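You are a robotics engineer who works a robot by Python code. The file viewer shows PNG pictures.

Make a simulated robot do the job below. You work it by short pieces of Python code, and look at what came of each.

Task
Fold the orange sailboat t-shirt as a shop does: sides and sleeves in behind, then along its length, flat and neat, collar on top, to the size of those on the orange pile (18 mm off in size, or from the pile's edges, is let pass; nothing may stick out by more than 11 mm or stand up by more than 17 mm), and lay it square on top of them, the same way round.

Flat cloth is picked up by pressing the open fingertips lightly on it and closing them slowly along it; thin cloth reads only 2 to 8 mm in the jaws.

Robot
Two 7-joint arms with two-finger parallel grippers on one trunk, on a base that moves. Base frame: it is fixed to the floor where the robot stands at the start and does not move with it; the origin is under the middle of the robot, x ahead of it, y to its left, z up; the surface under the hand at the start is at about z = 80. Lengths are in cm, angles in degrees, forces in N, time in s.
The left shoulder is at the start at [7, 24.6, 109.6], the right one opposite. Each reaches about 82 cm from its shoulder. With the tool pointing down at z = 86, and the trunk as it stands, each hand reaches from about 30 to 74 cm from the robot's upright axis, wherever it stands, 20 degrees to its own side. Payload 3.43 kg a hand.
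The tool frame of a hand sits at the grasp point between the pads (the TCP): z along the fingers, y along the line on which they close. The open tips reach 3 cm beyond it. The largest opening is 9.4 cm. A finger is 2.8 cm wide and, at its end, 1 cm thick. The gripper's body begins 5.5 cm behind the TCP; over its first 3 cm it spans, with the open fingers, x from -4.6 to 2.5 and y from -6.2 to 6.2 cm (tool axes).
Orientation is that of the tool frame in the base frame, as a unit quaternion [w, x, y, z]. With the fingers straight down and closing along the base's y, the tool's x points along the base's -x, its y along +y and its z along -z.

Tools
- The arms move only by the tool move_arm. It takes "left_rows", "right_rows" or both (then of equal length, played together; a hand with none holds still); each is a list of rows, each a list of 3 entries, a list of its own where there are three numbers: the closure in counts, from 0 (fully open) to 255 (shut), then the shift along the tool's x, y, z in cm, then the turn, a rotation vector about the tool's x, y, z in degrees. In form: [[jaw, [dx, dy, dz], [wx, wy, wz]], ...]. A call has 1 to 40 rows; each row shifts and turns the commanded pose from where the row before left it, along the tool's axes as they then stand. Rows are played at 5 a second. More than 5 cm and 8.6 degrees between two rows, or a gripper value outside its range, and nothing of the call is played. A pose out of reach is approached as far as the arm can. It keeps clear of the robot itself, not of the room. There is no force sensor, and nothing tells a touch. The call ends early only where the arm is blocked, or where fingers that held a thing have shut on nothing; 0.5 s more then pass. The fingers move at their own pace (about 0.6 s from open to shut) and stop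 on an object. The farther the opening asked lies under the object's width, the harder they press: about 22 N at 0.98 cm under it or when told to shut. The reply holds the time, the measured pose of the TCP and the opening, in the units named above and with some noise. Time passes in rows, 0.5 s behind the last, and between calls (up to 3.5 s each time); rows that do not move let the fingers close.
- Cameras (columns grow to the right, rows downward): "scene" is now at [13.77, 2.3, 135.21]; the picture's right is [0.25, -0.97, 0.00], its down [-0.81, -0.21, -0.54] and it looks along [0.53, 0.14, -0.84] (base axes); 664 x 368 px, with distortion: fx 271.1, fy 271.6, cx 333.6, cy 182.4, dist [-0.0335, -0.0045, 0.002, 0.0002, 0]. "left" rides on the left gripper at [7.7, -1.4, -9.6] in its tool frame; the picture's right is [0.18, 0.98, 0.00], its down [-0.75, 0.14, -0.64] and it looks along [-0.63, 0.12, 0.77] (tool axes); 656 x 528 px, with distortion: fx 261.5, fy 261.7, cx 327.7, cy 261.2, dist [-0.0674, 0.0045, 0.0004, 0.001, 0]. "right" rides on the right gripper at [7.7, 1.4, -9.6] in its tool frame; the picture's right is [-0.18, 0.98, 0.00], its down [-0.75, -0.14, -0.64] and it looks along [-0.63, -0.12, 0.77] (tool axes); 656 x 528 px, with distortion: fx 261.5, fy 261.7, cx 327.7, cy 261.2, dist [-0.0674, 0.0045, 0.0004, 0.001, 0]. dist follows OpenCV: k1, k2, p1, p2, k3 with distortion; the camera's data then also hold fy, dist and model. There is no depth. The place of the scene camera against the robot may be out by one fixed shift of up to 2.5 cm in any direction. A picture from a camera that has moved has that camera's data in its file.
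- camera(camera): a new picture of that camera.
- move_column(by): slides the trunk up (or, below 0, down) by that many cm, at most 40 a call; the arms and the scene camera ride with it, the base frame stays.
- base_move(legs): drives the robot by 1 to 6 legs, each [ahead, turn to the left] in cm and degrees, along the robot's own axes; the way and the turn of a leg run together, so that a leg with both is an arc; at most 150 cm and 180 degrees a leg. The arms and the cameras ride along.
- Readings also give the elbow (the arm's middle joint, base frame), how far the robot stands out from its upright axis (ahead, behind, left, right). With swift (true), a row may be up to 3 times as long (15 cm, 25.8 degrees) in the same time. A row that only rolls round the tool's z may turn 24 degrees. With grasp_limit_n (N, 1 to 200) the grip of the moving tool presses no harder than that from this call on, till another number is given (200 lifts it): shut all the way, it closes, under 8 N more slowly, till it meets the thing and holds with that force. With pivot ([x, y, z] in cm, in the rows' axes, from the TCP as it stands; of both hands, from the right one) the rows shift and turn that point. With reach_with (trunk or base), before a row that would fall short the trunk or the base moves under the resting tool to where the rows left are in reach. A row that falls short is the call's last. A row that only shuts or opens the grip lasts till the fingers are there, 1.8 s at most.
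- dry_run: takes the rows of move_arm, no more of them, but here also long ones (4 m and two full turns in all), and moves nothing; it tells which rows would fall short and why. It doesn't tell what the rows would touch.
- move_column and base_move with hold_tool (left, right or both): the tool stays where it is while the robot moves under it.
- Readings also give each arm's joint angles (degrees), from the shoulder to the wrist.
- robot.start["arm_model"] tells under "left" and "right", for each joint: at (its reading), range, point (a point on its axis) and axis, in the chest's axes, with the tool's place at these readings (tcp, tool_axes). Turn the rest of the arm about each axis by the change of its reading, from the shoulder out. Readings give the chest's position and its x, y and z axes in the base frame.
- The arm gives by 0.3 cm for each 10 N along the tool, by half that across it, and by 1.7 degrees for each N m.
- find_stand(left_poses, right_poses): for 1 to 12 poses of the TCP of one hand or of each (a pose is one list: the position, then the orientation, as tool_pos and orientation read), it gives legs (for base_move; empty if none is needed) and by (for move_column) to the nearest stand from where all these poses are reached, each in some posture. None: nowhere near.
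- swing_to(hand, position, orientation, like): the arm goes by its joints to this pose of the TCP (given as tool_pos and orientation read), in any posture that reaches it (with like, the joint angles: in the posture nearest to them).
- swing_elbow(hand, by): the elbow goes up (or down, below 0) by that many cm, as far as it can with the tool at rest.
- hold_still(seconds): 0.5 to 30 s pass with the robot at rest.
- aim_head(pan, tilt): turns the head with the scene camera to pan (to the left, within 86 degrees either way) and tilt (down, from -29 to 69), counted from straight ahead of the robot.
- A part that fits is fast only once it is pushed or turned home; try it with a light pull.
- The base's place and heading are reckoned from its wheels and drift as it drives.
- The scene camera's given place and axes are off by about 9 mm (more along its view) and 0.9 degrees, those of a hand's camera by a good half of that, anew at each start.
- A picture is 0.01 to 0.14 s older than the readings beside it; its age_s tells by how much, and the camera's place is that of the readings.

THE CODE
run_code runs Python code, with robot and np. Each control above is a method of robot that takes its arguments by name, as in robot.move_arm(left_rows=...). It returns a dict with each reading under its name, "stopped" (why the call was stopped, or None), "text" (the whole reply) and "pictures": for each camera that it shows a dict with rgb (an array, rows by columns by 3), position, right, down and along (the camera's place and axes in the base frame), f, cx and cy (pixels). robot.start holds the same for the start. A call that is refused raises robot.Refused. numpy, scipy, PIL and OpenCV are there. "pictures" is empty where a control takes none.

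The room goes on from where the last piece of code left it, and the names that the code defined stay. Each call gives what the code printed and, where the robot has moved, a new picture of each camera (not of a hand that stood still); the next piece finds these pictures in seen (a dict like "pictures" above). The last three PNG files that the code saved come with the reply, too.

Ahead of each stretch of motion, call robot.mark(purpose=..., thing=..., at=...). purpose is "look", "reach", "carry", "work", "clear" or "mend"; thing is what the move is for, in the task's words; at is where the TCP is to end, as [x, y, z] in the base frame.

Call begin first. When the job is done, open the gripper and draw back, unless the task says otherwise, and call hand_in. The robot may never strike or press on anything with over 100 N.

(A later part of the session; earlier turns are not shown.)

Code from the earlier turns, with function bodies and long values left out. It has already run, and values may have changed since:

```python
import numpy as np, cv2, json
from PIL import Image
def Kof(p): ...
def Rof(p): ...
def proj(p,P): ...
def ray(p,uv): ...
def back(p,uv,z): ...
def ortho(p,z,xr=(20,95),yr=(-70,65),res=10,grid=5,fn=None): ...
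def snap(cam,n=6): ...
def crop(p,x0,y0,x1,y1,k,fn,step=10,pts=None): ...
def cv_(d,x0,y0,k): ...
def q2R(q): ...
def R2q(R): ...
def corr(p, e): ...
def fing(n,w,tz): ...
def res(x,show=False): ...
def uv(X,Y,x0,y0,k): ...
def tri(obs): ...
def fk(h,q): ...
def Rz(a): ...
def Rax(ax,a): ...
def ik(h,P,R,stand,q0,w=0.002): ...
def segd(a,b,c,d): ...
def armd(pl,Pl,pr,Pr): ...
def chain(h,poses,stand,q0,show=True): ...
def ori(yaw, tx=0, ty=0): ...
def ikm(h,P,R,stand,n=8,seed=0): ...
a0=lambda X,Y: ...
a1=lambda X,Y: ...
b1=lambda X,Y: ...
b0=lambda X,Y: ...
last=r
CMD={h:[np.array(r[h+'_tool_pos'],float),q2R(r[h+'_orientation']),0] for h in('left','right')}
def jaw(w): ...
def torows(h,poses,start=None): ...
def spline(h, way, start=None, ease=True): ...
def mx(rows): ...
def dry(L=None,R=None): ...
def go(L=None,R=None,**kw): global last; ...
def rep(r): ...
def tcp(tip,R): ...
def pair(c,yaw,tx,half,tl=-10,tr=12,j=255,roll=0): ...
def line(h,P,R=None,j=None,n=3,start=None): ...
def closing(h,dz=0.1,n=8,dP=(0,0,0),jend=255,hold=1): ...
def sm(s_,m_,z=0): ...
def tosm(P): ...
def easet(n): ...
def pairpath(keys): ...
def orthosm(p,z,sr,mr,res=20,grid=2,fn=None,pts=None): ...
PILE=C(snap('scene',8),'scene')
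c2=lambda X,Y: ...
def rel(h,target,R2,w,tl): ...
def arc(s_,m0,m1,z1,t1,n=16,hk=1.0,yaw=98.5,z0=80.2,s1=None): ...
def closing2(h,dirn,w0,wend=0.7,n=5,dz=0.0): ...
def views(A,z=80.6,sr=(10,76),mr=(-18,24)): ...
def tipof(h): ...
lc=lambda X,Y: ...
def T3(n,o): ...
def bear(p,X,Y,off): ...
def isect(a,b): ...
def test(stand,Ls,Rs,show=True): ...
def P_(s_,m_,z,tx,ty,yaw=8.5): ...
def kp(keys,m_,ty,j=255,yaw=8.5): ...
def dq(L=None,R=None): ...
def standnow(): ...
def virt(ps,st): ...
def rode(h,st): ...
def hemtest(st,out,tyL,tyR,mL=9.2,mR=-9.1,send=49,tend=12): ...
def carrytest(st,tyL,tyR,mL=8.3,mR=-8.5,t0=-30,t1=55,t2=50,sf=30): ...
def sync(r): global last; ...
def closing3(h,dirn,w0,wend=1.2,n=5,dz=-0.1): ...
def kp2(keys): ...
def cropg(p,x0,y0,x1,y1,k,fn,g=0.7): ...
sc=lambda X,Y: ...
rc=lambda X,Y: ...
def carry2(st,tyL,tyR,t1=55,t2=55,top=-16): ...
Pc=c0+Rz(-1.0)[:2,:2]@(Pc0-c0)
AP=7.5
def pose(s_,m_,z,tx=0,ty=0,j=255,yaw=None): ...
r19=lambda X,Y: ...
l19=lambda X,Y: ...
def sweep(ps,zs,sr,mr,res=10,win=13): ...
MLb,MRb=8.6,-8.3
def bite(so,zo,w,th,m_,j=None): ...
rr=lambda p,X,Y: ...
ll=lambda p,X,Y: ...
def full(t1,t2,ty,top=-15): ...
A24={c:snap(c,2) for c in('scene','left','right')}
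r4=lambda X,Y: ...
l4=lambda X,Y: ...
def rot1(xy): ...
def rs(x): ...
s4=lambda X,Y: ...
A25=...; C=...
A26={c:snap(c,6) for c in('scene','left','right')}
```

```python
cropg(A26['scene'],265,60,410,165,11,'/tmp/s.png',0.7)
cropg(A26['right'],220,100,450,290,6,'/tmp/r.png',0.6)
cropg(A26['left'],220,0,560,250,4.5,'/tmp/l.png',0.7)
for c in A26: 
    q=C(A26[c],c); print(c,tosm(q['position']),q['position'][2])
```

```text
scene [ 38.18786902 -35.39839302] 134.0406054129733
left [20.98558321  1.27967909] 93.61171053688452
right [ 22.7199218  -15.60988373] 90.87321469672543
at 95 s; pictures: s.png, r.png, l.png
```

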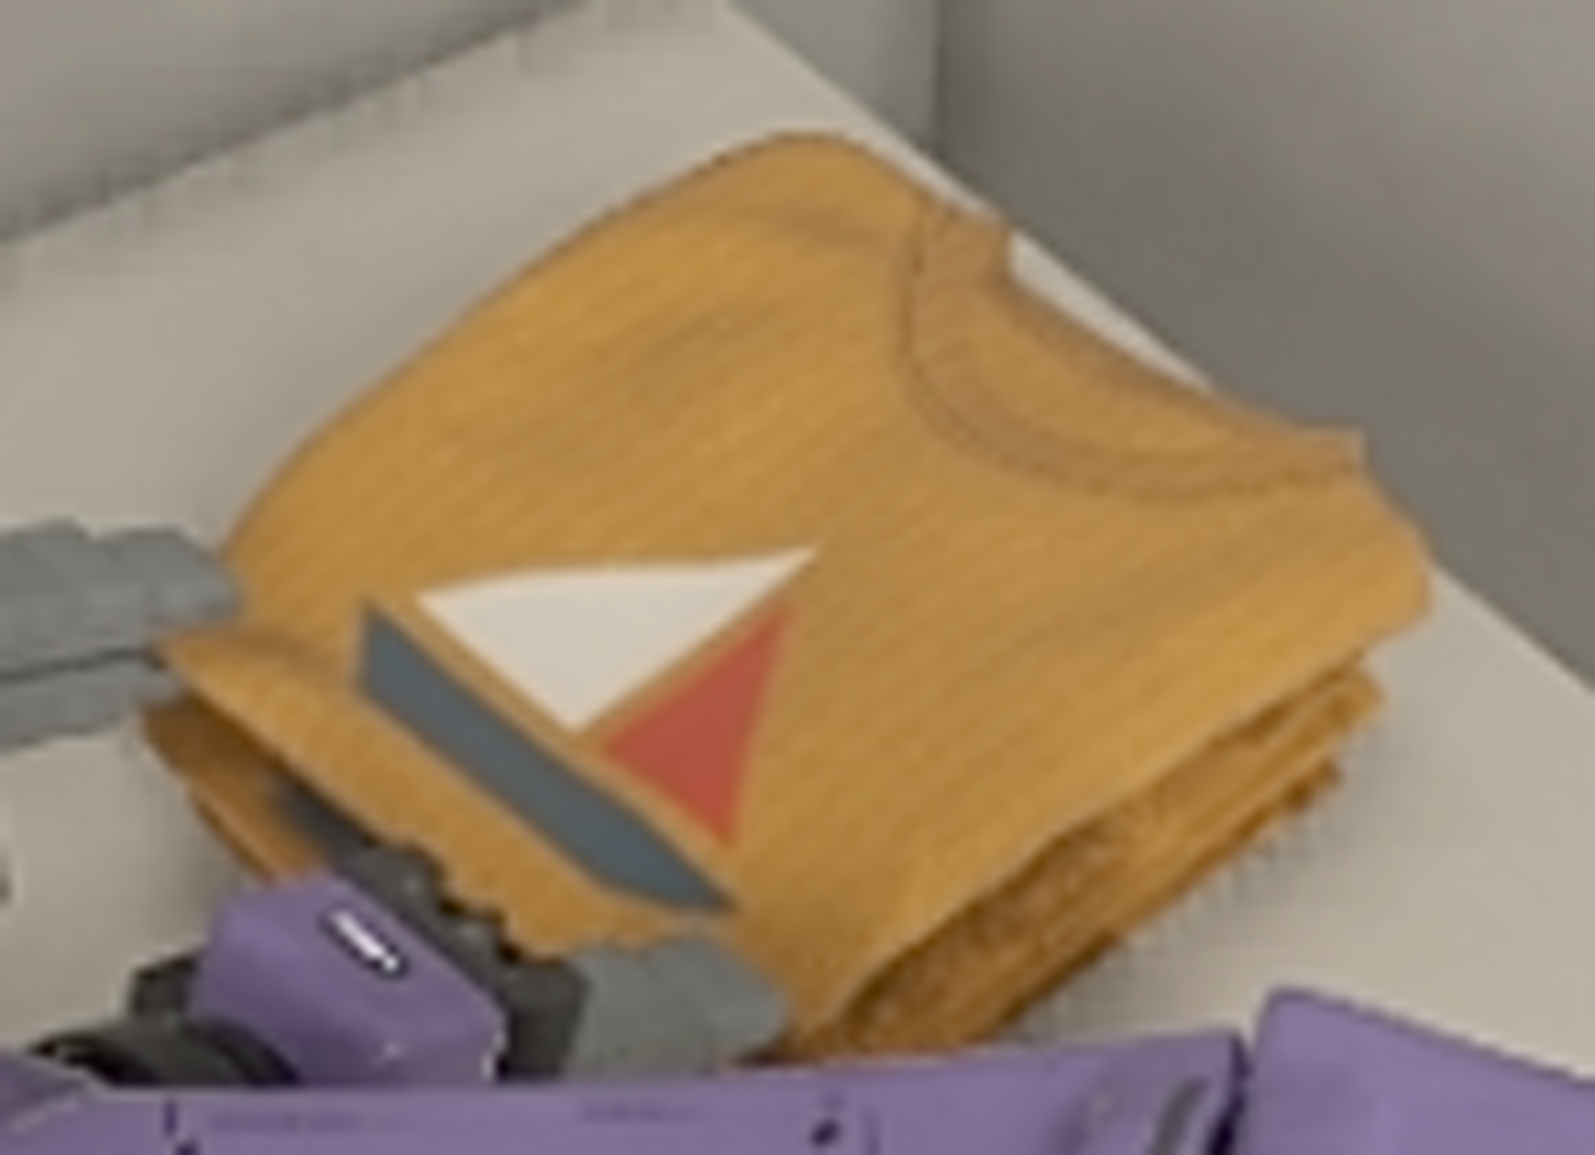

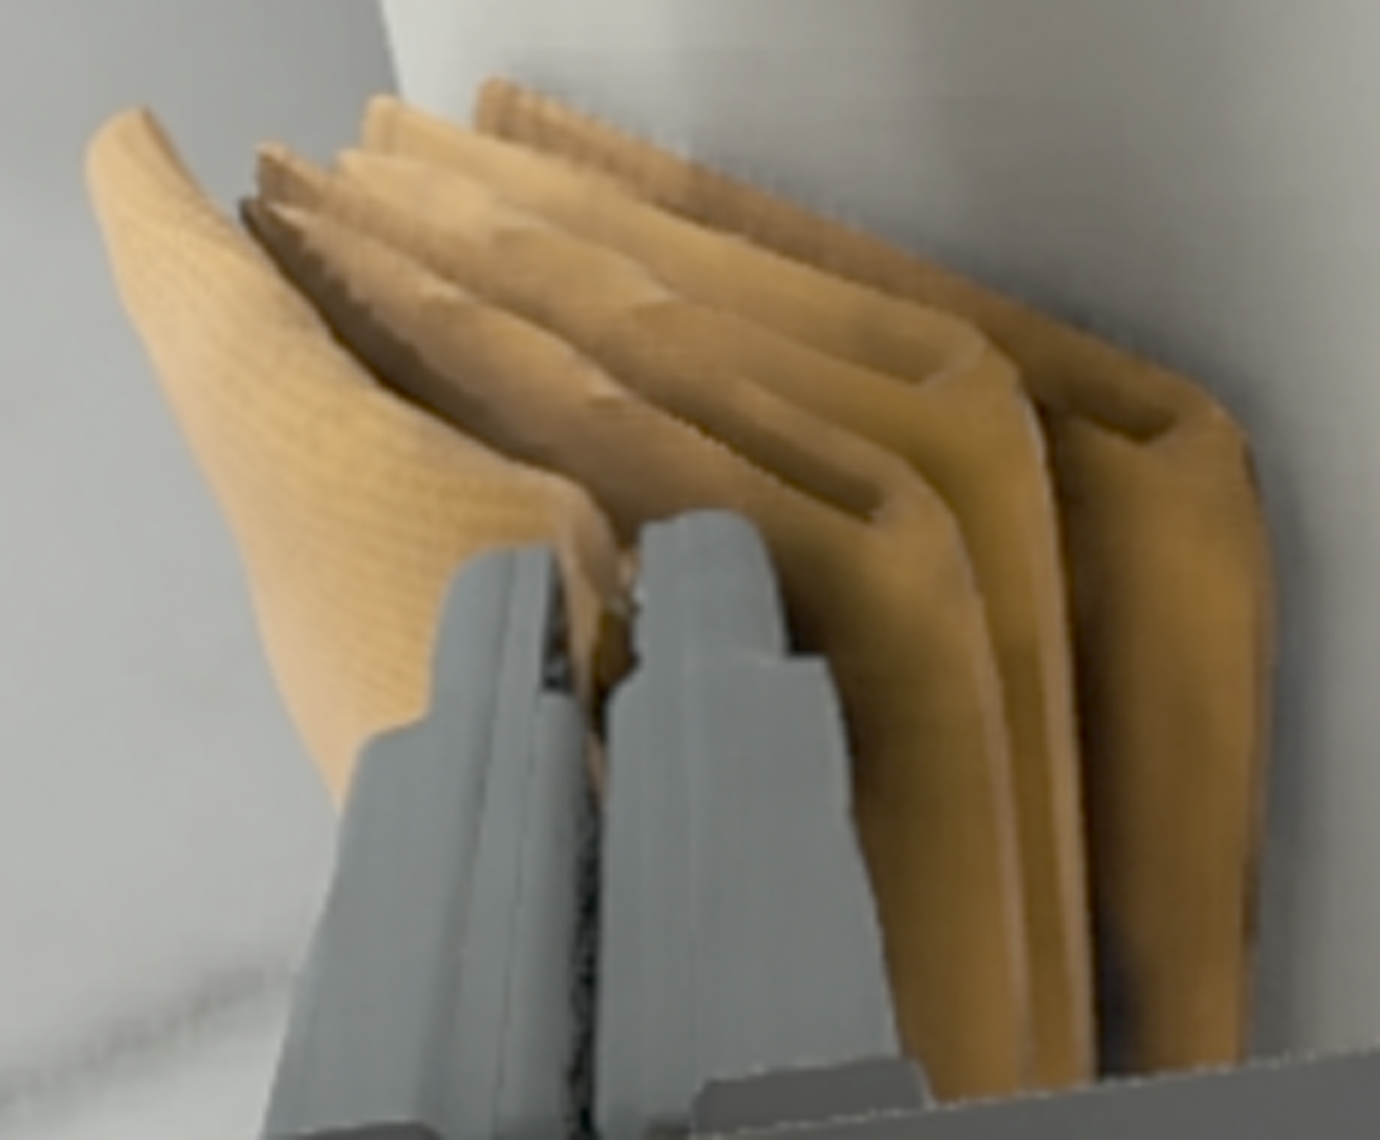

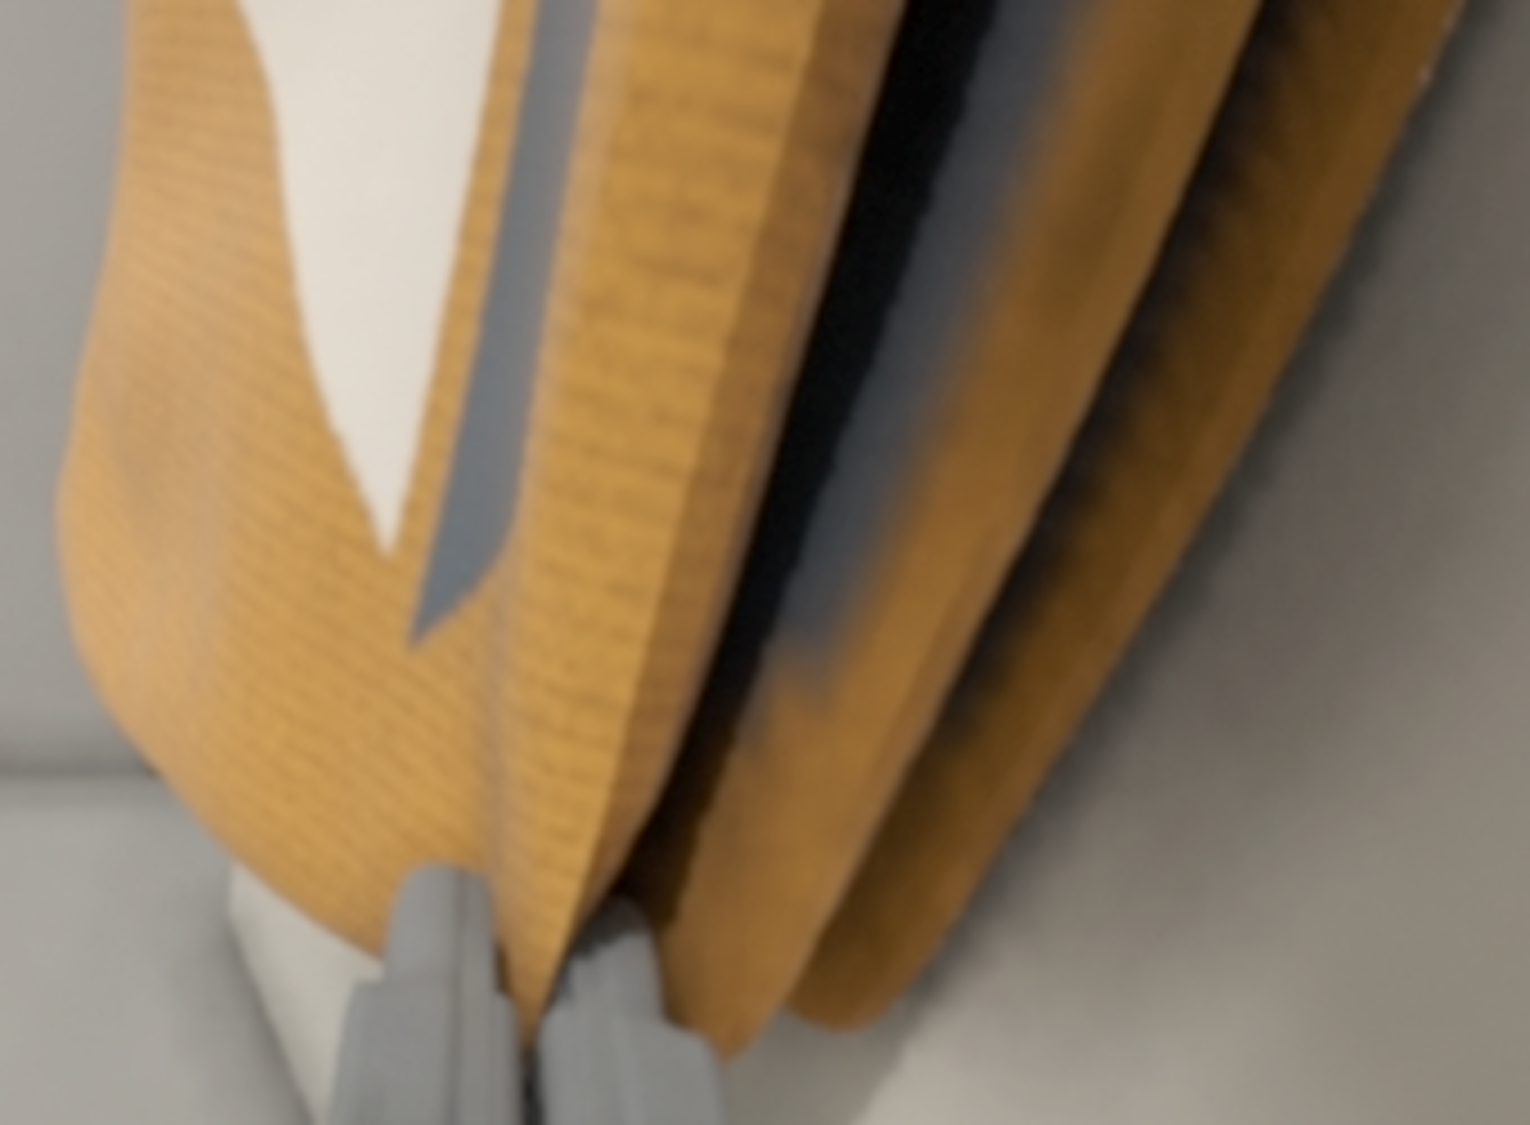

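```python
S=C(A26['scene'],'scene');Lc=C(A26['left'],'left');Rc=C(A26['right'],'right')
us=lambda X,Y:uv(X,Y,265,60,11); ur=lambda X,Y:uv(X,Y,220,100,6); ul=lambda X,Y:uv(X,Y,220,0,4.5)
T3('sail far corner',[(S,us(412,598)),(Lc,ul(388,560))])
T3('hull far top',[(S,us(366,597)),(Lc,ul(410,652))])
T3('hull far bottom',[(S,us(360,690)),(Lc,ul(512,545))])
T3('near shoulder low',[(S,us(1425,615)),(Rc,ur(143,105))])
T3('near shoulder top',[(S,us(1425,550)),(Rc,ur(88,155))])
T3('pile top near shoulder',[(S,us(1360,655)),(Rc,ur(262,148))])
T3('pile 2 near shoulder',[(S,us(1380,690)),(Rc,ur(375,98))])
T3('pile 1 near shoulder',[(S,us(1338,770)),(Rc,ur(487,80))])
def ray_sz(p,u,svals):
    d=ray(p,u)[0]; o=p['position']; a=np.radians(AP); sv_=np.array([-np.sin(a),np.cos(a),0])
    s0=tosm(o)[0]; out=[]
    for s_ in svals:
        t=(s_-s0)/(d@sv_); P=o+d*t; out.append((s_,round(tosm(P)[1],1),round(P[2],1)))
    return out
for nm,p,u in [('L sil',Lc,ul(128,10)),('L sil',Lc,ul(118,200)),('L sil',Lc,ul(78,380)),('L sil',Lc,ul(55,510)),('L sil',Lc,ul(75,650)),('L sil',Lc,ul(160,780)),('L sil',Lc,ul(250,870)),('L sil',Lc,ul(380,960)),
   ('R sil',Rc,ur(88,155)),('R sil',Rc,ur(130,310)),('R sil',Rc,ur(230,510)),('R sil',Rc,ur(270,660)),('R sil',Rc,ur(335,800))]:
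    print(nm,ray_sz(p,u,[5,0,-5,-10,-13]))
```

```text
sail far corner [7.1  4.59] z 87.63 err 1.7
hull far top [7.7  5.46] z 87.46 err 1.4
hull far bottom [9.51 3.69] z 87.24 err 4.0
near shoulder low [ -9.15 -11.56] z 86.98 err 0.5
near shoulder top [ -9.61 -10.96] z 88.18 err 1.0
pile top near shoulder [ -8.77 -10.38] z 85.23 err 0.2
pile 2 near shoulder [-10.77 -10.18] z 82.48 err 1.2
pile 1 near shoulder [ -9.74 -10.1 ] z 80.46 err 0.8
L sil [(5, np.float64(0.1), np.float64(90.5)), (0, np.float64(-0.3), np.float64(89.5)), (-5, np.float64(-0.7), np.float64(88.5)), (-10, np.float64(-1.1), np.float64(87.5)), (-13, np.float64(-1.3), np.float64(86.9))]
L sil [(5, np.float64(1.7), np.float64(90.5)), (0, np.float64(1.8), np.float64(89.5)), (-5, np.float64(2.0), np.float64(88.5)), (-10, np.float64(2.1), np.float64(87.6)), (-13, np.float64(2.2), np.float64(87.0))]
L sil [(5, np.float64(3.5), np.float64(90.9)), (0, np.float64(4.2), np.float64(90.0)), (-5, np.float64(4.9), np.float64(89.2)), (-10, np.float64(5.6), np.float64(88.4)), (-13, np.float64(6.0), np.float64(87.8))]
L sil [(5, np.float64(4.9), np.float64(91.2)), (0, np.float64(6.0), np.float64(90.4)), (-5, np.float64(7.2), np.float64(89.6)), (-10, np.float64(8.3), np.float64(88.9)), (-13, np.float64(9.0), np.float64(88.4))]
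L sil [(5, np.float64(6.6), np.float64(90.9)), (0, np.float64(8.2), np.float64(90.1)), (-5, np.float64(9.9), np.float64(89.3)), (-10, np.float64(11.5), np.float64(88.5)), (-13, np.float64(12.5), np.float64(88.0))]
L sil [(5, np.float64(8.3), np.float64(89.8)), (0, np.float64(10.5), np.float64(88.6)), (-5, np.float64(12.7), np.float64(87.4)), (-10, np.float64(14.9), np.float64(86.2)), (-13, np.float64(16.2), np.float64(85.5))]
L sil [(5, np.float64(9.8), np.float64(88.4)), (0, np.float64(12.4), np.float64(86.8)), (-5, np.float64(15.1), np.float64(85.1)), (-10, np.float64(17.7), np.float64(83.5)), (-13, np.float64(19.3), np.float64(82.5))]
L sil [(5, np.float64(11.5), np.float64(86.0)), (0, np.float64(14.8), np.float64(83.6)), (-5, np.float64(18.0), np.float64(81.2)), (-10, np.float64(21.2), np.float64(78.8)), (-13, np.float64(23.1), np.float64(77.4))]
R sil [(5, np.float64(-13.1), np.float64(89.4)), (0, np.float64(-12.4), np.float64(89.0)), (-5, np.float64(-11.7), np.float64(88.5)), (-10, np.float64(-11.0), np.float64(88.1)), (-13, np.float64(-10.6), np.float64(87.9))]
R sil [(5, np.float64(-11.6), np.float64(89.5)), (0, np.float64(-10.5), np.float64(89.2)), (-5, np.float64(-9.4), np.float64(88.8)), (-10, np.float64(-8.2), np.float64(88.4)), (-13, np.float64(-7.5), np.float64(88.2))]
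R sil [(5, np.float64(-9.3), np.float64(89.3)), (0, np.float64(-7.5), np.float64(88.9)), (-5, np.float64(-5.7), np.float64(88.4)), (-10, np.float64(-3.9), np.float64(88.0)), (-13, np.float64(-2.8), np.float64(87.7))]
R sil [(5, np.float64(-7.4), np.float64(89.5)), (0, np.float64(-5.1), np.float64(89.1)), (-5, np.float64(-2.7), np.float64(88.7)), (-10, np.float64(-0.4), np.float64(88.4)), (-13, np.float64(1.0), np.float64(88.1))]
R sil [(5, np.float64(-5.3), np.float64(89.4)), (0, np.float64(-2.3), np.float64(89.0)), (-5, np.float64(0.6), np.float64(88.6)), (-10, np.float64(3.5), np.float64(88.1)), (-13, np.float64(5.3), np.float64(87.9))]
at 95 s; pictures: none, as the robot has not moved
```

```python
for nm,u in [('near collar tip',us(1362,432)),('far collar tip',us(1012,232)),('far rib end',us(925,195)),('far shoulder',us(800,132)),('far sil1',us(650,195)),('far sil2',us(450,335)),('far sil3',us(300,440)),('far sil4',us(230,550)),('fold far',us(163,650)),('fold mid',us(400,835)),('near1',us(1425,615)),('near2',us(1200,745)),('near3',us(1000,870)),('near4',us(860,985)),('sail tip',us(820,547)),('neck bottom',us(985,455))]:
    print(nm,[(z,tosm(back(S,u,z)[0]).round(1).tolist()) for z in (86,87,88,89)])
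print([k for k in A24], type(PILE))
orthosm(S,87.7,(-17,16),(-15,15),30,2,'/tmp/o1.png')
orthosm(C(A24['scene'],'scene'),85.1,(-17,16),(-15,15),30,2,'/tmp/o2.png');
```

```text
near collar tip [(86, [-14.2, -6.1]), (87, [-13.1, -6.7]), (88, [-12.0, -7.3]), (89, [-10.9, -7.9])]
far collar tip [(86, [-13.9, 5.0]), (87, [-12.8, 4.2]), (88, [-11.7, 3.3]), (89, [-10.6, 2.5])]
far rib end [(86, [-13.4, 7.6]), (87, [-12.3, 6.7]), (88, [-11.3, 5.8]), (89, [-10.2, 4.9])]
far shoulder [(86, [-13.0, 11.8]), (87, [-12.0, 10.8]), (88, [-10.9, 9.8]), (89, [-9.8, 8.8])]
far sil1 [(86, [-8.3, 12.6]), (87, [-7.3, 11.6]), (88, [-6.4, 10.6]), (89, [-5.4, 9.6])]
far sil2 [(86, [-0.9, 12.1]), (87, [-0.0, 11.1]), (88, [0.8, 10.1]), (89, [1.6, 9.2])]
far sil3 [(86, [4.3, 11.8]), (87, [5.0, 10.8]), (88, [5.7, 9.8]), (89, [6.4, 8.8])]
far sil4 [(86, [8.0, 10.0]), (87, [8.6, 9.1]), (88, [9.3, 8.1]), (89, [9.9, 7.2])]
fold far [(86, [11.2, 8.6]), (87, [11.8, 7.7]), (88, [12.3, 6.7]), (89, [12.9, 5.8])]
fold mid [(86, [11.2, 0.6]), (87, [11.7, -0.2]), (88, [12.3, -0.9]), (89, [12.9, -1.7])]
near1 [(86, [-10.2, -11.0]), (87, [-9.1, -11.5]), (88, [-8.1, -12.0]), (89, [-7.1, -12.5])]
near2 [(86, [-3.2, -10.0]), (87, [-2.4, -10.5]), (88, [-1.5, -11.0]), (89, [-0.6, -11.6])]
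near3 [(86, [2.7, -9.3]), (87, [3.5, -9.8]), (88, [4.2, -10.4]), (89, [5.0, -10.9])]
near4 [(86, [7.2, -9.4]), (87, [7.9, -9.9]), (88, [8.5, -10.4]), (89, [9.2, -11.0])]
sail tip [(86, [-1.8, 0.4]), (87, [-1.0, -0.4]), (88, [-0.2, -1.1]), (89, [0.7, -1.8])]
neck bottom [(86, [-7.0, -0.2]), (87, [-6.0, -0.9]), (88, [-5.1, -1.7]), (89, [-4.2, -2.4])]
['scene', 'left', 'right'] <class 'dict'>
at 95 s; pictures: o1.png, o2.png
```

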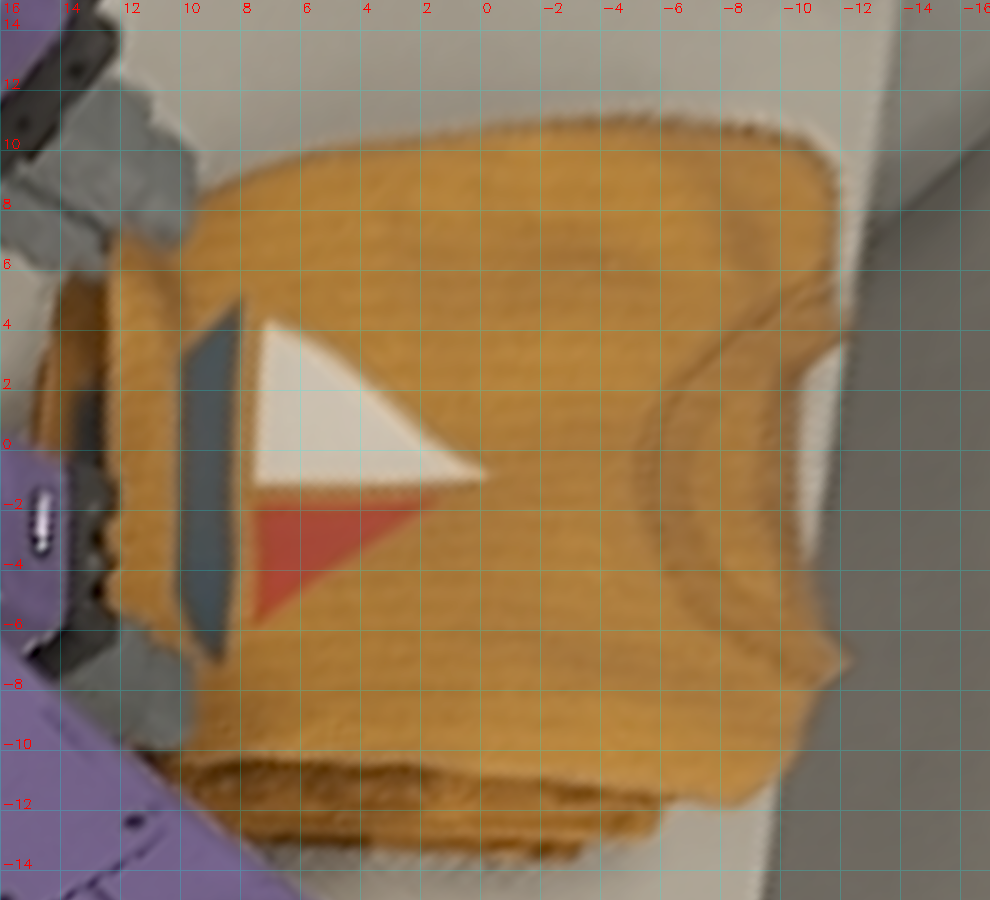

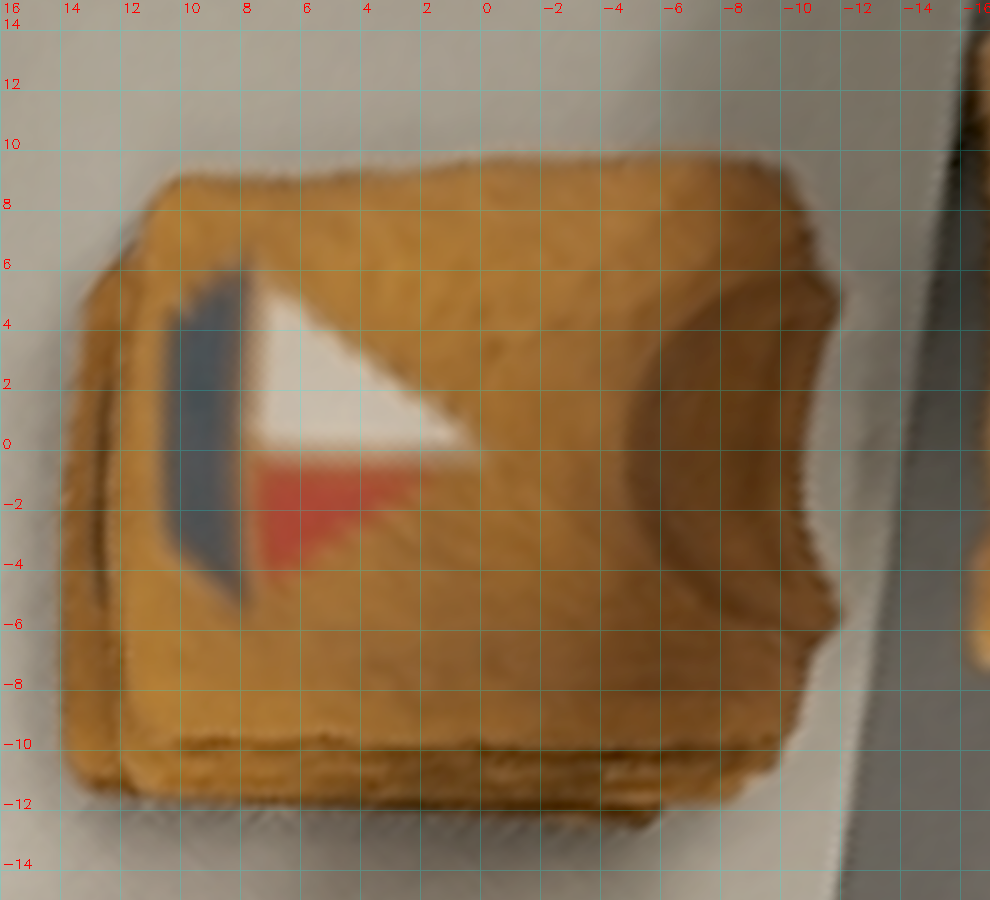

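```python
def relpath(m_):
    out=[pose(10.3,m_,86.95,64,0,255,AP)]
    out+=[pose(10.3,m_,87.35,63.5,0,jaw(1.6),AP),pose(10.35,m_,87.85,63,0,jaw(2.6),AP),pose(10.6,m_,87.95,62,0,jaw(2.6),AP)]
    out+=[pose(s_,m_,z,tx,0,jaw(w),AP) for s_,z,tx,w in [(11.4,87.95,60,2.6),(12.6,88.0,57.5,2.6),(14.0,88.2,54.5,2.6),(15.3,89.0,51.5,2.6),(16.2,90.6,49,2.6),(16.6,92.6,47,2.6),(16.6,94.6,45.6,2.6),(16.4,95.8,45,2.6)]]
    return out
Lr,Rr=relpath(MLb),relpath(MRb)
dry(Lr,Rr);
```

```text
{'left_rows': (np.float64(2.1), np.float64(3.0)), 'right_rows': (np.float64(2.1), np.float64(3.0))}
every row is in reach
at 95 s; pictures: scene
```

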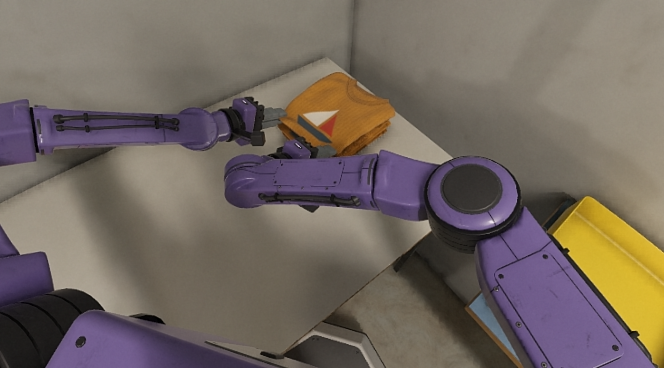

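```python
robot.mark(purpose="clear",thing="orange sailboat t-shirt",at=[float(v) for v in Lr[-1][0].round(1)])
r=go(Lr,Rr)
A27={c:snap(c,6) for c in('scene','left','right')}
```

```text
t 97.9 stopped None chest [13.01, -0.39, 109.66]
left [ 69.23 -24.86  97.91] off [-0.02  0.04 -0.01] [-0.2  0.1  0.2] w 2.58 q [166.6, 43.7, -3.2, 119.2, -19.9, -13.2, 57.6] elbow [57.5, 15.1, 129.2]
right [ 52.43 -27.11  97.99] off [-0.06 -0.01  0.07] [-0.3 -0.1  0.2] w 2.55 q [99.4, -20.5, 85.6, 74.1, -63.8, -140.8, 82.8] elbow [23.6, -33.5, 113.7]
at 98 s; pictures: scene, right, left
```

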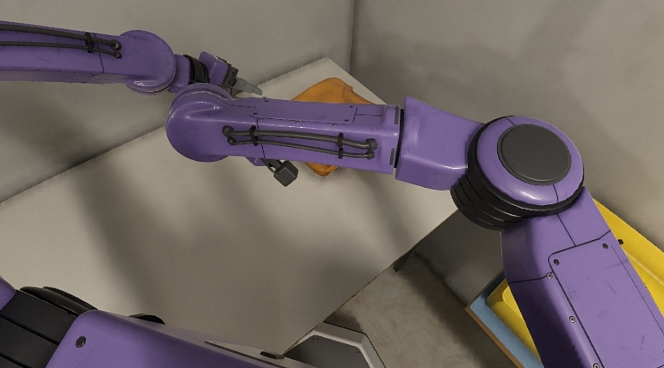

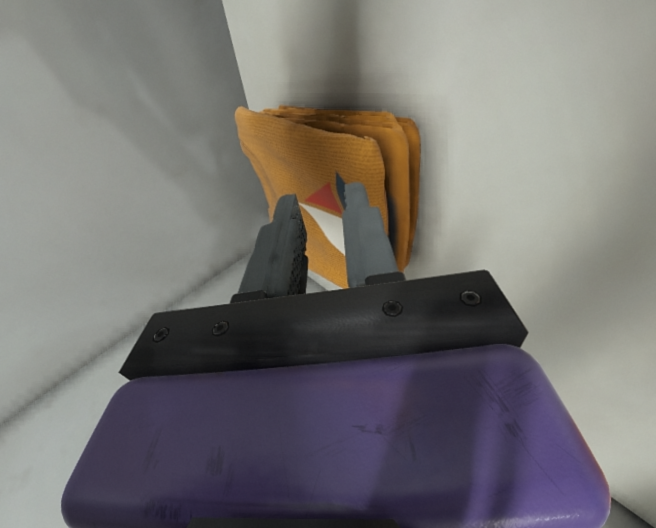

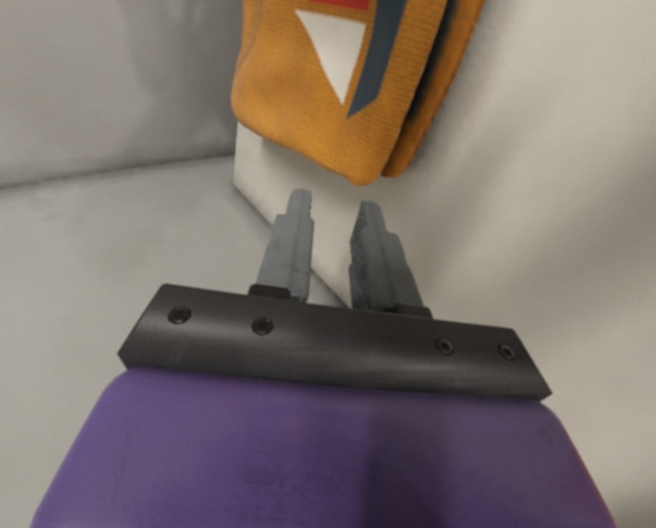

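```python
cropg(A27['right'],220,90,440,300,6,'/tmp/r.png',0.7)
cropg(A27['left'],215,0,500,200,5.5,'/tmp/l.png',0.7)
cropg(A27['scene'],265,60,410,185,9,'/tmp/s.png',0.7)
for c in A27: 
    q=C(A27[c],c); print(c,tosm(q['position']),q['position'][2])
```

```text
scene [ 38.10791033 -35.24836089] 134.01035489990227
left [24.31992248  1.42592225] 105.81797861547768
right [ 26.74108201 -15.61145251] 103.91334799873843
at 98 s; pictures: r.png, l.png, s.png
```

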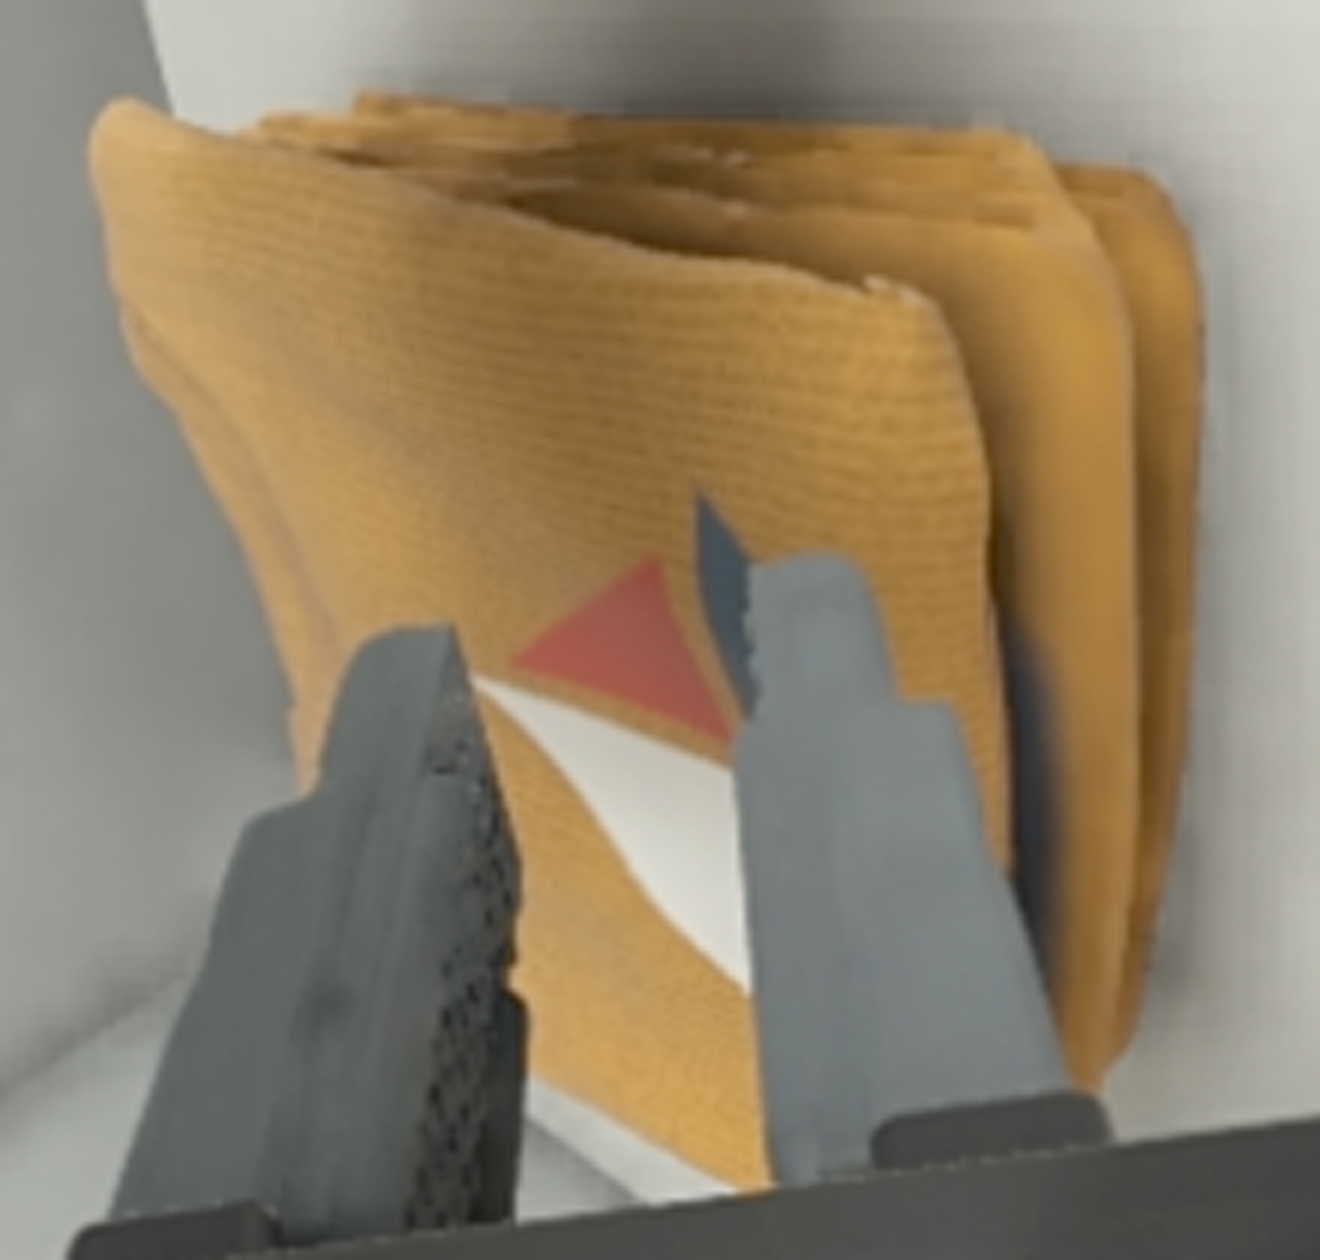

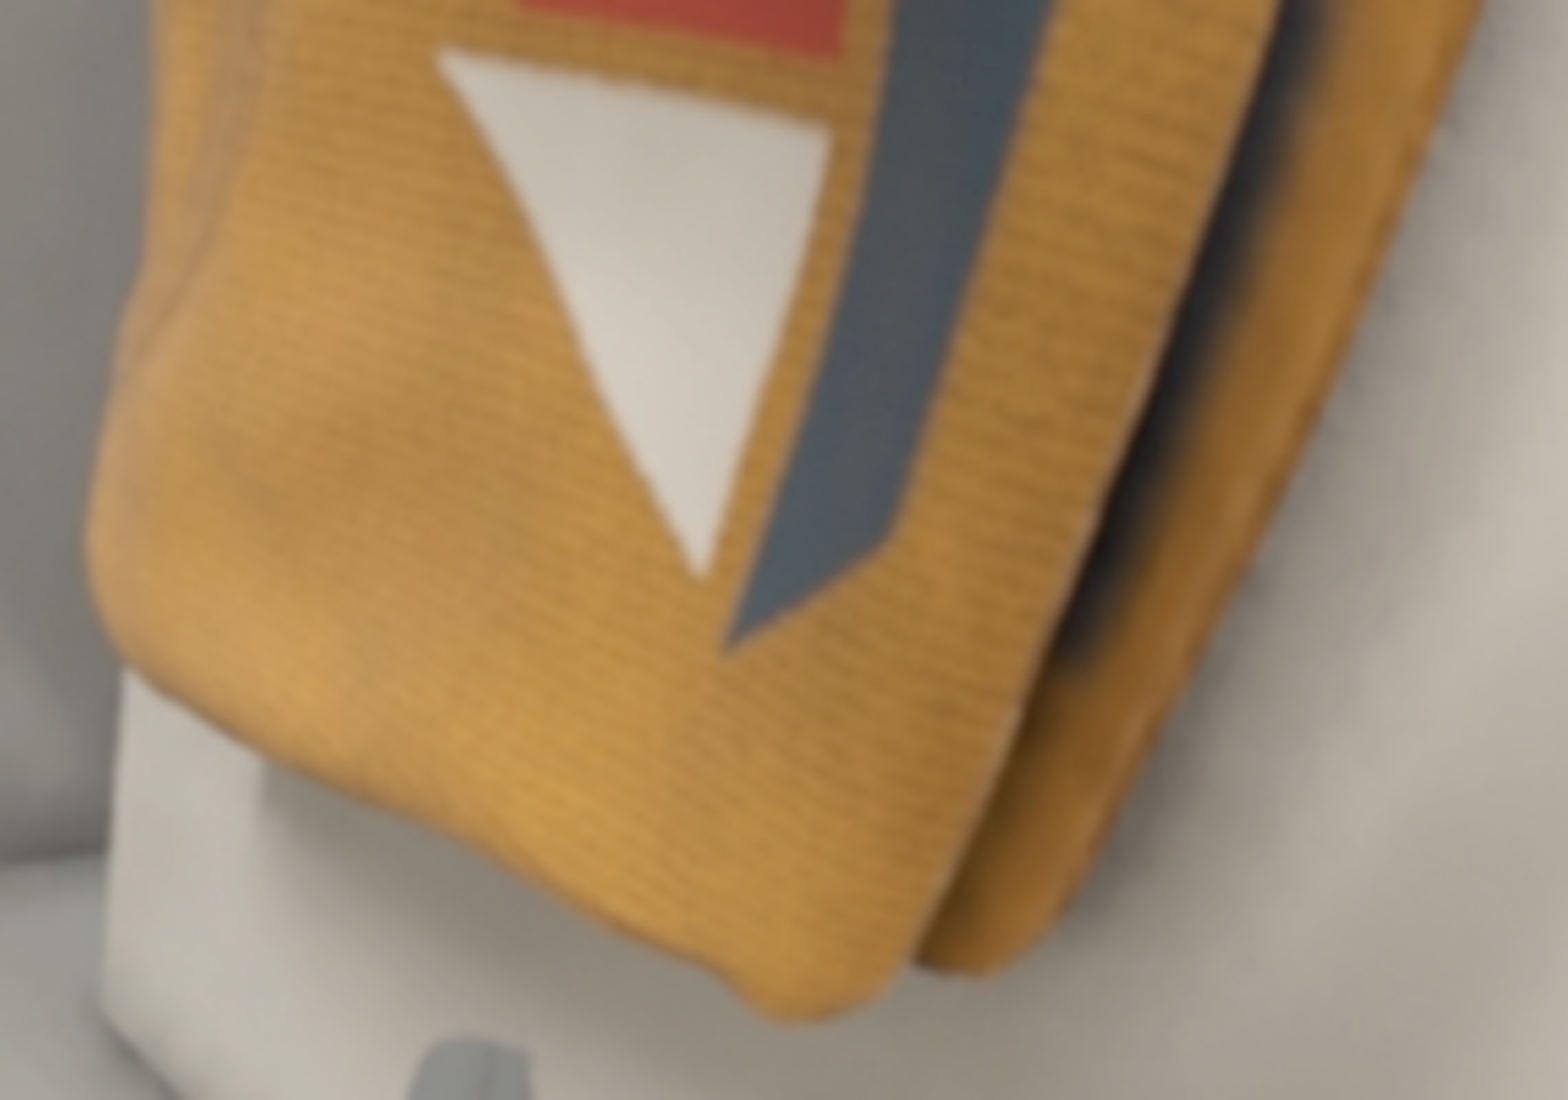

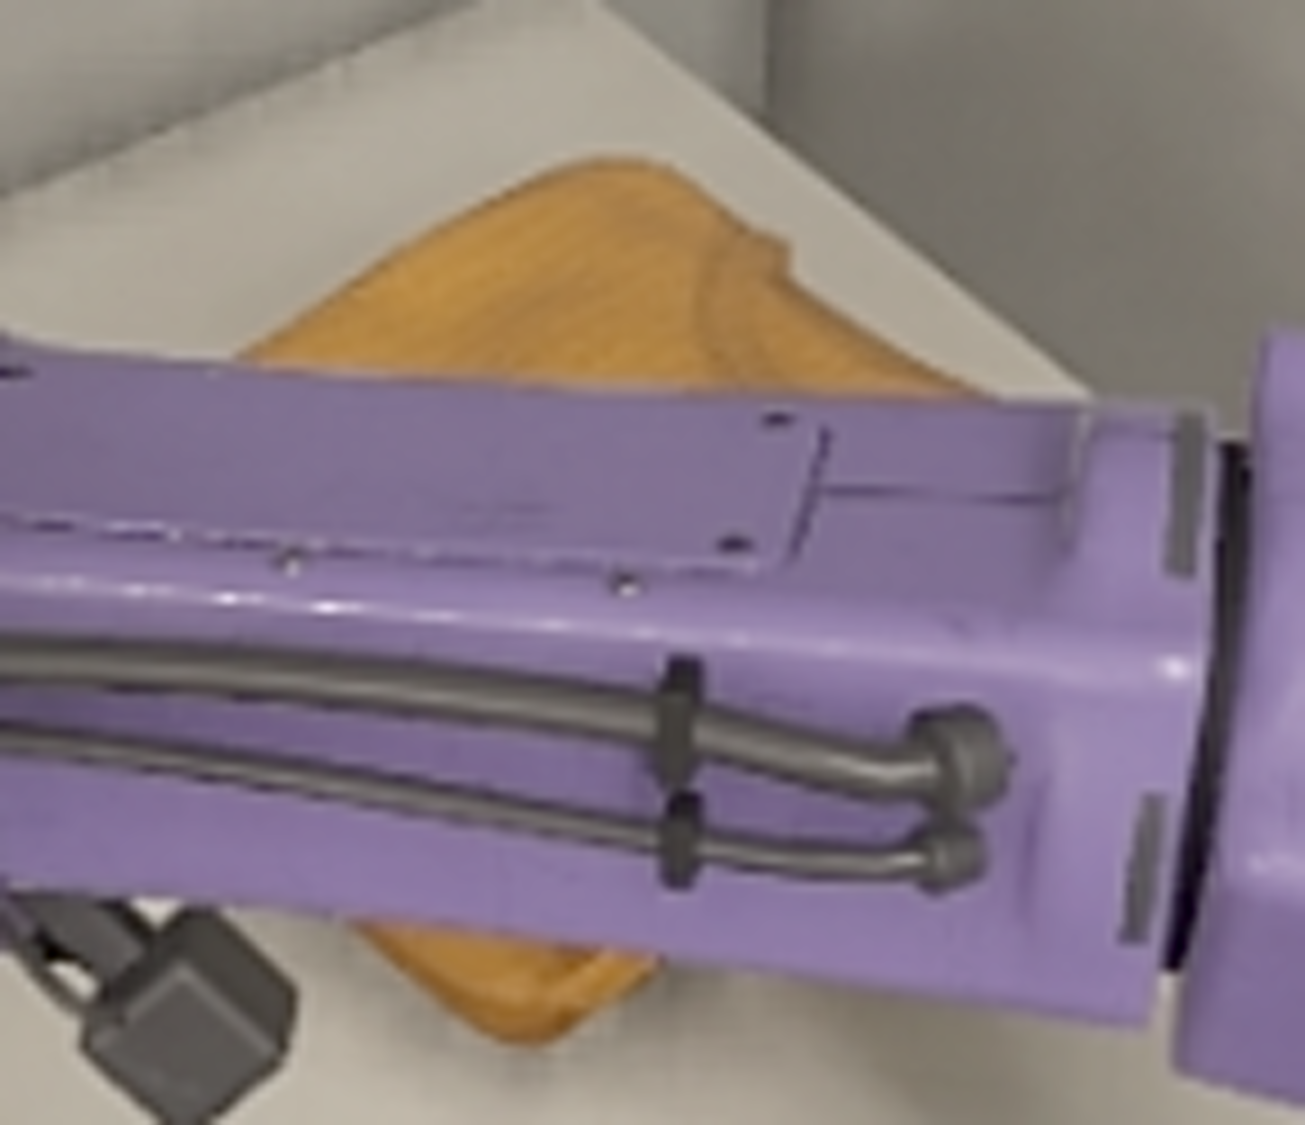

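```python
S7=C(A27['scene'],'scene');L7=C(A27['left'],'left');R7=C(A27['right'],'right')
us=lambda X,Y:uv(X,Y,265,60,9); ur=lambda X,Y:uv(X,Y,220,90,6); ul=lambda X,Y:uv(X,Y,215,0,5.5)
T3('sail tip',[(R7,ur(468,677)),(L7,ul(435,50))])
T3('red corner',[(R7,ur(733,745)),(L7,ul(842,62))])
T3('far collar tip',[(S7,us(790,242)),(R7,ur(288,712))])
T3('far collar tip',[(S7,us(790,242)),(L7,ul(125,315))])
T3('far collar tip',[(R7,ur(288,712)),(L7,ul(125,315))])
T3('far shoulder',[(S7,us(640,160)),(L7,ul(88,560))])
for nm,p,u in [('fold L',L7,ul(1280,10)),('fold L',L7,ul(1110,500)),('fold L',L7,ul(920,950)),('far corner',L7,ul(810,1022)),('far',L7,ul(720,975)),('far',L7,ul(480,845)),('far',L7,ul(260,750)),('far',L7,ul(125,665)),
   ('fold R',R7,ur(935,305)),('fold R',R7,ur(988,500)),('fold R',R7,ur(1010,860)),('near',R7,ur(750,262)),('near',R7,ur(450,195)),('near',R7,ur(130,98)),('near sh',R7,ur(90,150)),('near collar',R7,ur(125,320)),('hull near',R7,ur(698,485)),
   ('pile fold R',R7,ur(1130,330)),('pile fold R',R7,ur(1135,850)),('pile fold L',L7,ul(1480,10)),('pile fold L',L7,ul(1070,910)),('pile far corner',L7,ul(960,978))]:
    print(nm,[(z,tosm(back(p,u,z)[0]).round(1).tolist()) for z in ((86,87,88,89) if 'pile' not in nm else (82.5,83.5,84.3,85))])
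oL=orthosm(L7,87.3,(-17,18),(-15,15),26,2); oR=orthosm(R7,87.3,(-17,18),(-15,15),26,2)
Image.fromarray(np.hstack([oL,oR])).save('/tmp/o.png')
```

```text
sail tip [ 1.53 -1.1 ] z 87.99 err 0.2
red corner [ 9.06 -1.51] z 87.78 err 1.5
far collar tip [-10.66   3.85] z 86.37 err 0.0
far collar tip [-10.61   3.8 ] z 86.28 err 0.9
far collar tip [-10.29   3.71] z 86.45 err 0.8
far shoulder [-8.61  8.29] z 88.08 err 0.4
fold L [(86, [13.8, -2.8]), (87, [14.3, -2.6]), (88, [14.8, -2.4]), (89, [15.4, -2.2])]
fold L [(86, [13.7, 2.3]), (87, [14.2, 2.3]), (88, [14.8, 2.2]), (89, [15.3, 2.2])]
fold L [(86, [13.1, 8.7]), (87, [13.7, 8.4]), (88, [14.2, 8.0]), (89, [14.8, 7.6])]
far corner [(86, [11.5, 10.7]), (87, [12.2, 10.2]), (88, [12.8, 9.7]), (89, [13.5, 9.3])]
far [(86, [9.5, 10.7]), (87, [10.2, 10.3]), (88, [11.0, 9.8]), (89, [11.7, 9.3])]
far [(86, [2.9, 10.8]), (87, [4.0, 10.3]), (88, [5.1, 9.9]), (89, [6.1, 9.4])]
far [(86, [-4.8, 11.4]), (87, [-3.3, 10.9]), (88, [-1.9, 10.4]), (89, [-0.4, 9.9])]
far [(86, [-10.8, 11.1]), (87, [-9.0, 10.6]), (88, [-7.2, 10.1]), (89, [-5.5, 9.7])]
fold R [(86, [12.6, -8.7]), (87, [13.4, -9.1]), (88, [14.2, -9.4]), (89, [15.0, -9.8])]
fold R [(86, [13.3, -5.9]), (87, [14.0, -6.5]), (88, [14.8, -7.0]), (89, [15.5, -7.6])]
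fold R [(86, [13.3, 0.5]), (87, [14.1, -0.4]), (88, [14.8, -1.3]), (89, [15.6, -2.2])]
near [(86, [9.2, -9.1]), (87, [10.2, -9.4]), (88, [11.2, -9.8]), (89, [12.1, -10.2])]
near [(86, [2.2, -9.9]), (87, [3.5, -10.2]), (88, [4.9, -10.5]), (89, [6.3, -10.8])]
near [(86, [-8.2, -11.7]), (87, [-6.3, -11.9]), (88, [-4.3, -12.2]), (89, [-2.4, -12.4])]
near sh [(86, [-10.9, -10.7]), (87, [-8.8, -11.0]), (88, [-6.7, -11.3]), (89, [-4.6, -11.5])]
near collar [(86, [-12.4, -6.7]), (87, [-10.2, -7.2]), (88, [-8.0, -7.7]), (89, [-5.8, -8.2])]
hull near [(86, [7.2, -5.2]), (87, [8.3, -5.8]), (88, [9.4, -6.4]), (89, [10.5, -7.0])]
pile fold R [(82.5, [13.5, -7.2]), (83.5, [14.1, -7.6]), (84.3, [14.6, -7.9]), (85, [15.0, -8.2])]
pile fold R [(82.5, [13.6, 2.4]), (83.5, [14.2, 1.5]), (84.3, [14.7, 0.9]), (85, [15.1, 0.3])]
pile fold L [(82.5, [14.5, -3.8]), (83.5, [14.9, -3.6]), (84.3, [15.3, -3.4]), (85, [15.6, -3.2])]
pile fold L [(82.5, [13.6, 8.2]), (83.5, [14.1, 7.9]), (84.3, [14.5, 7.7]), (85, [14.8, 7.5])]
pile far corner [(82.5, [12.1, 10.1]), (83.5, [12.6, 9.8]), (84.3, [13.0, 9.5]), (85, [13.4, 9.2])]
at 98 s; pictures: o.png
```

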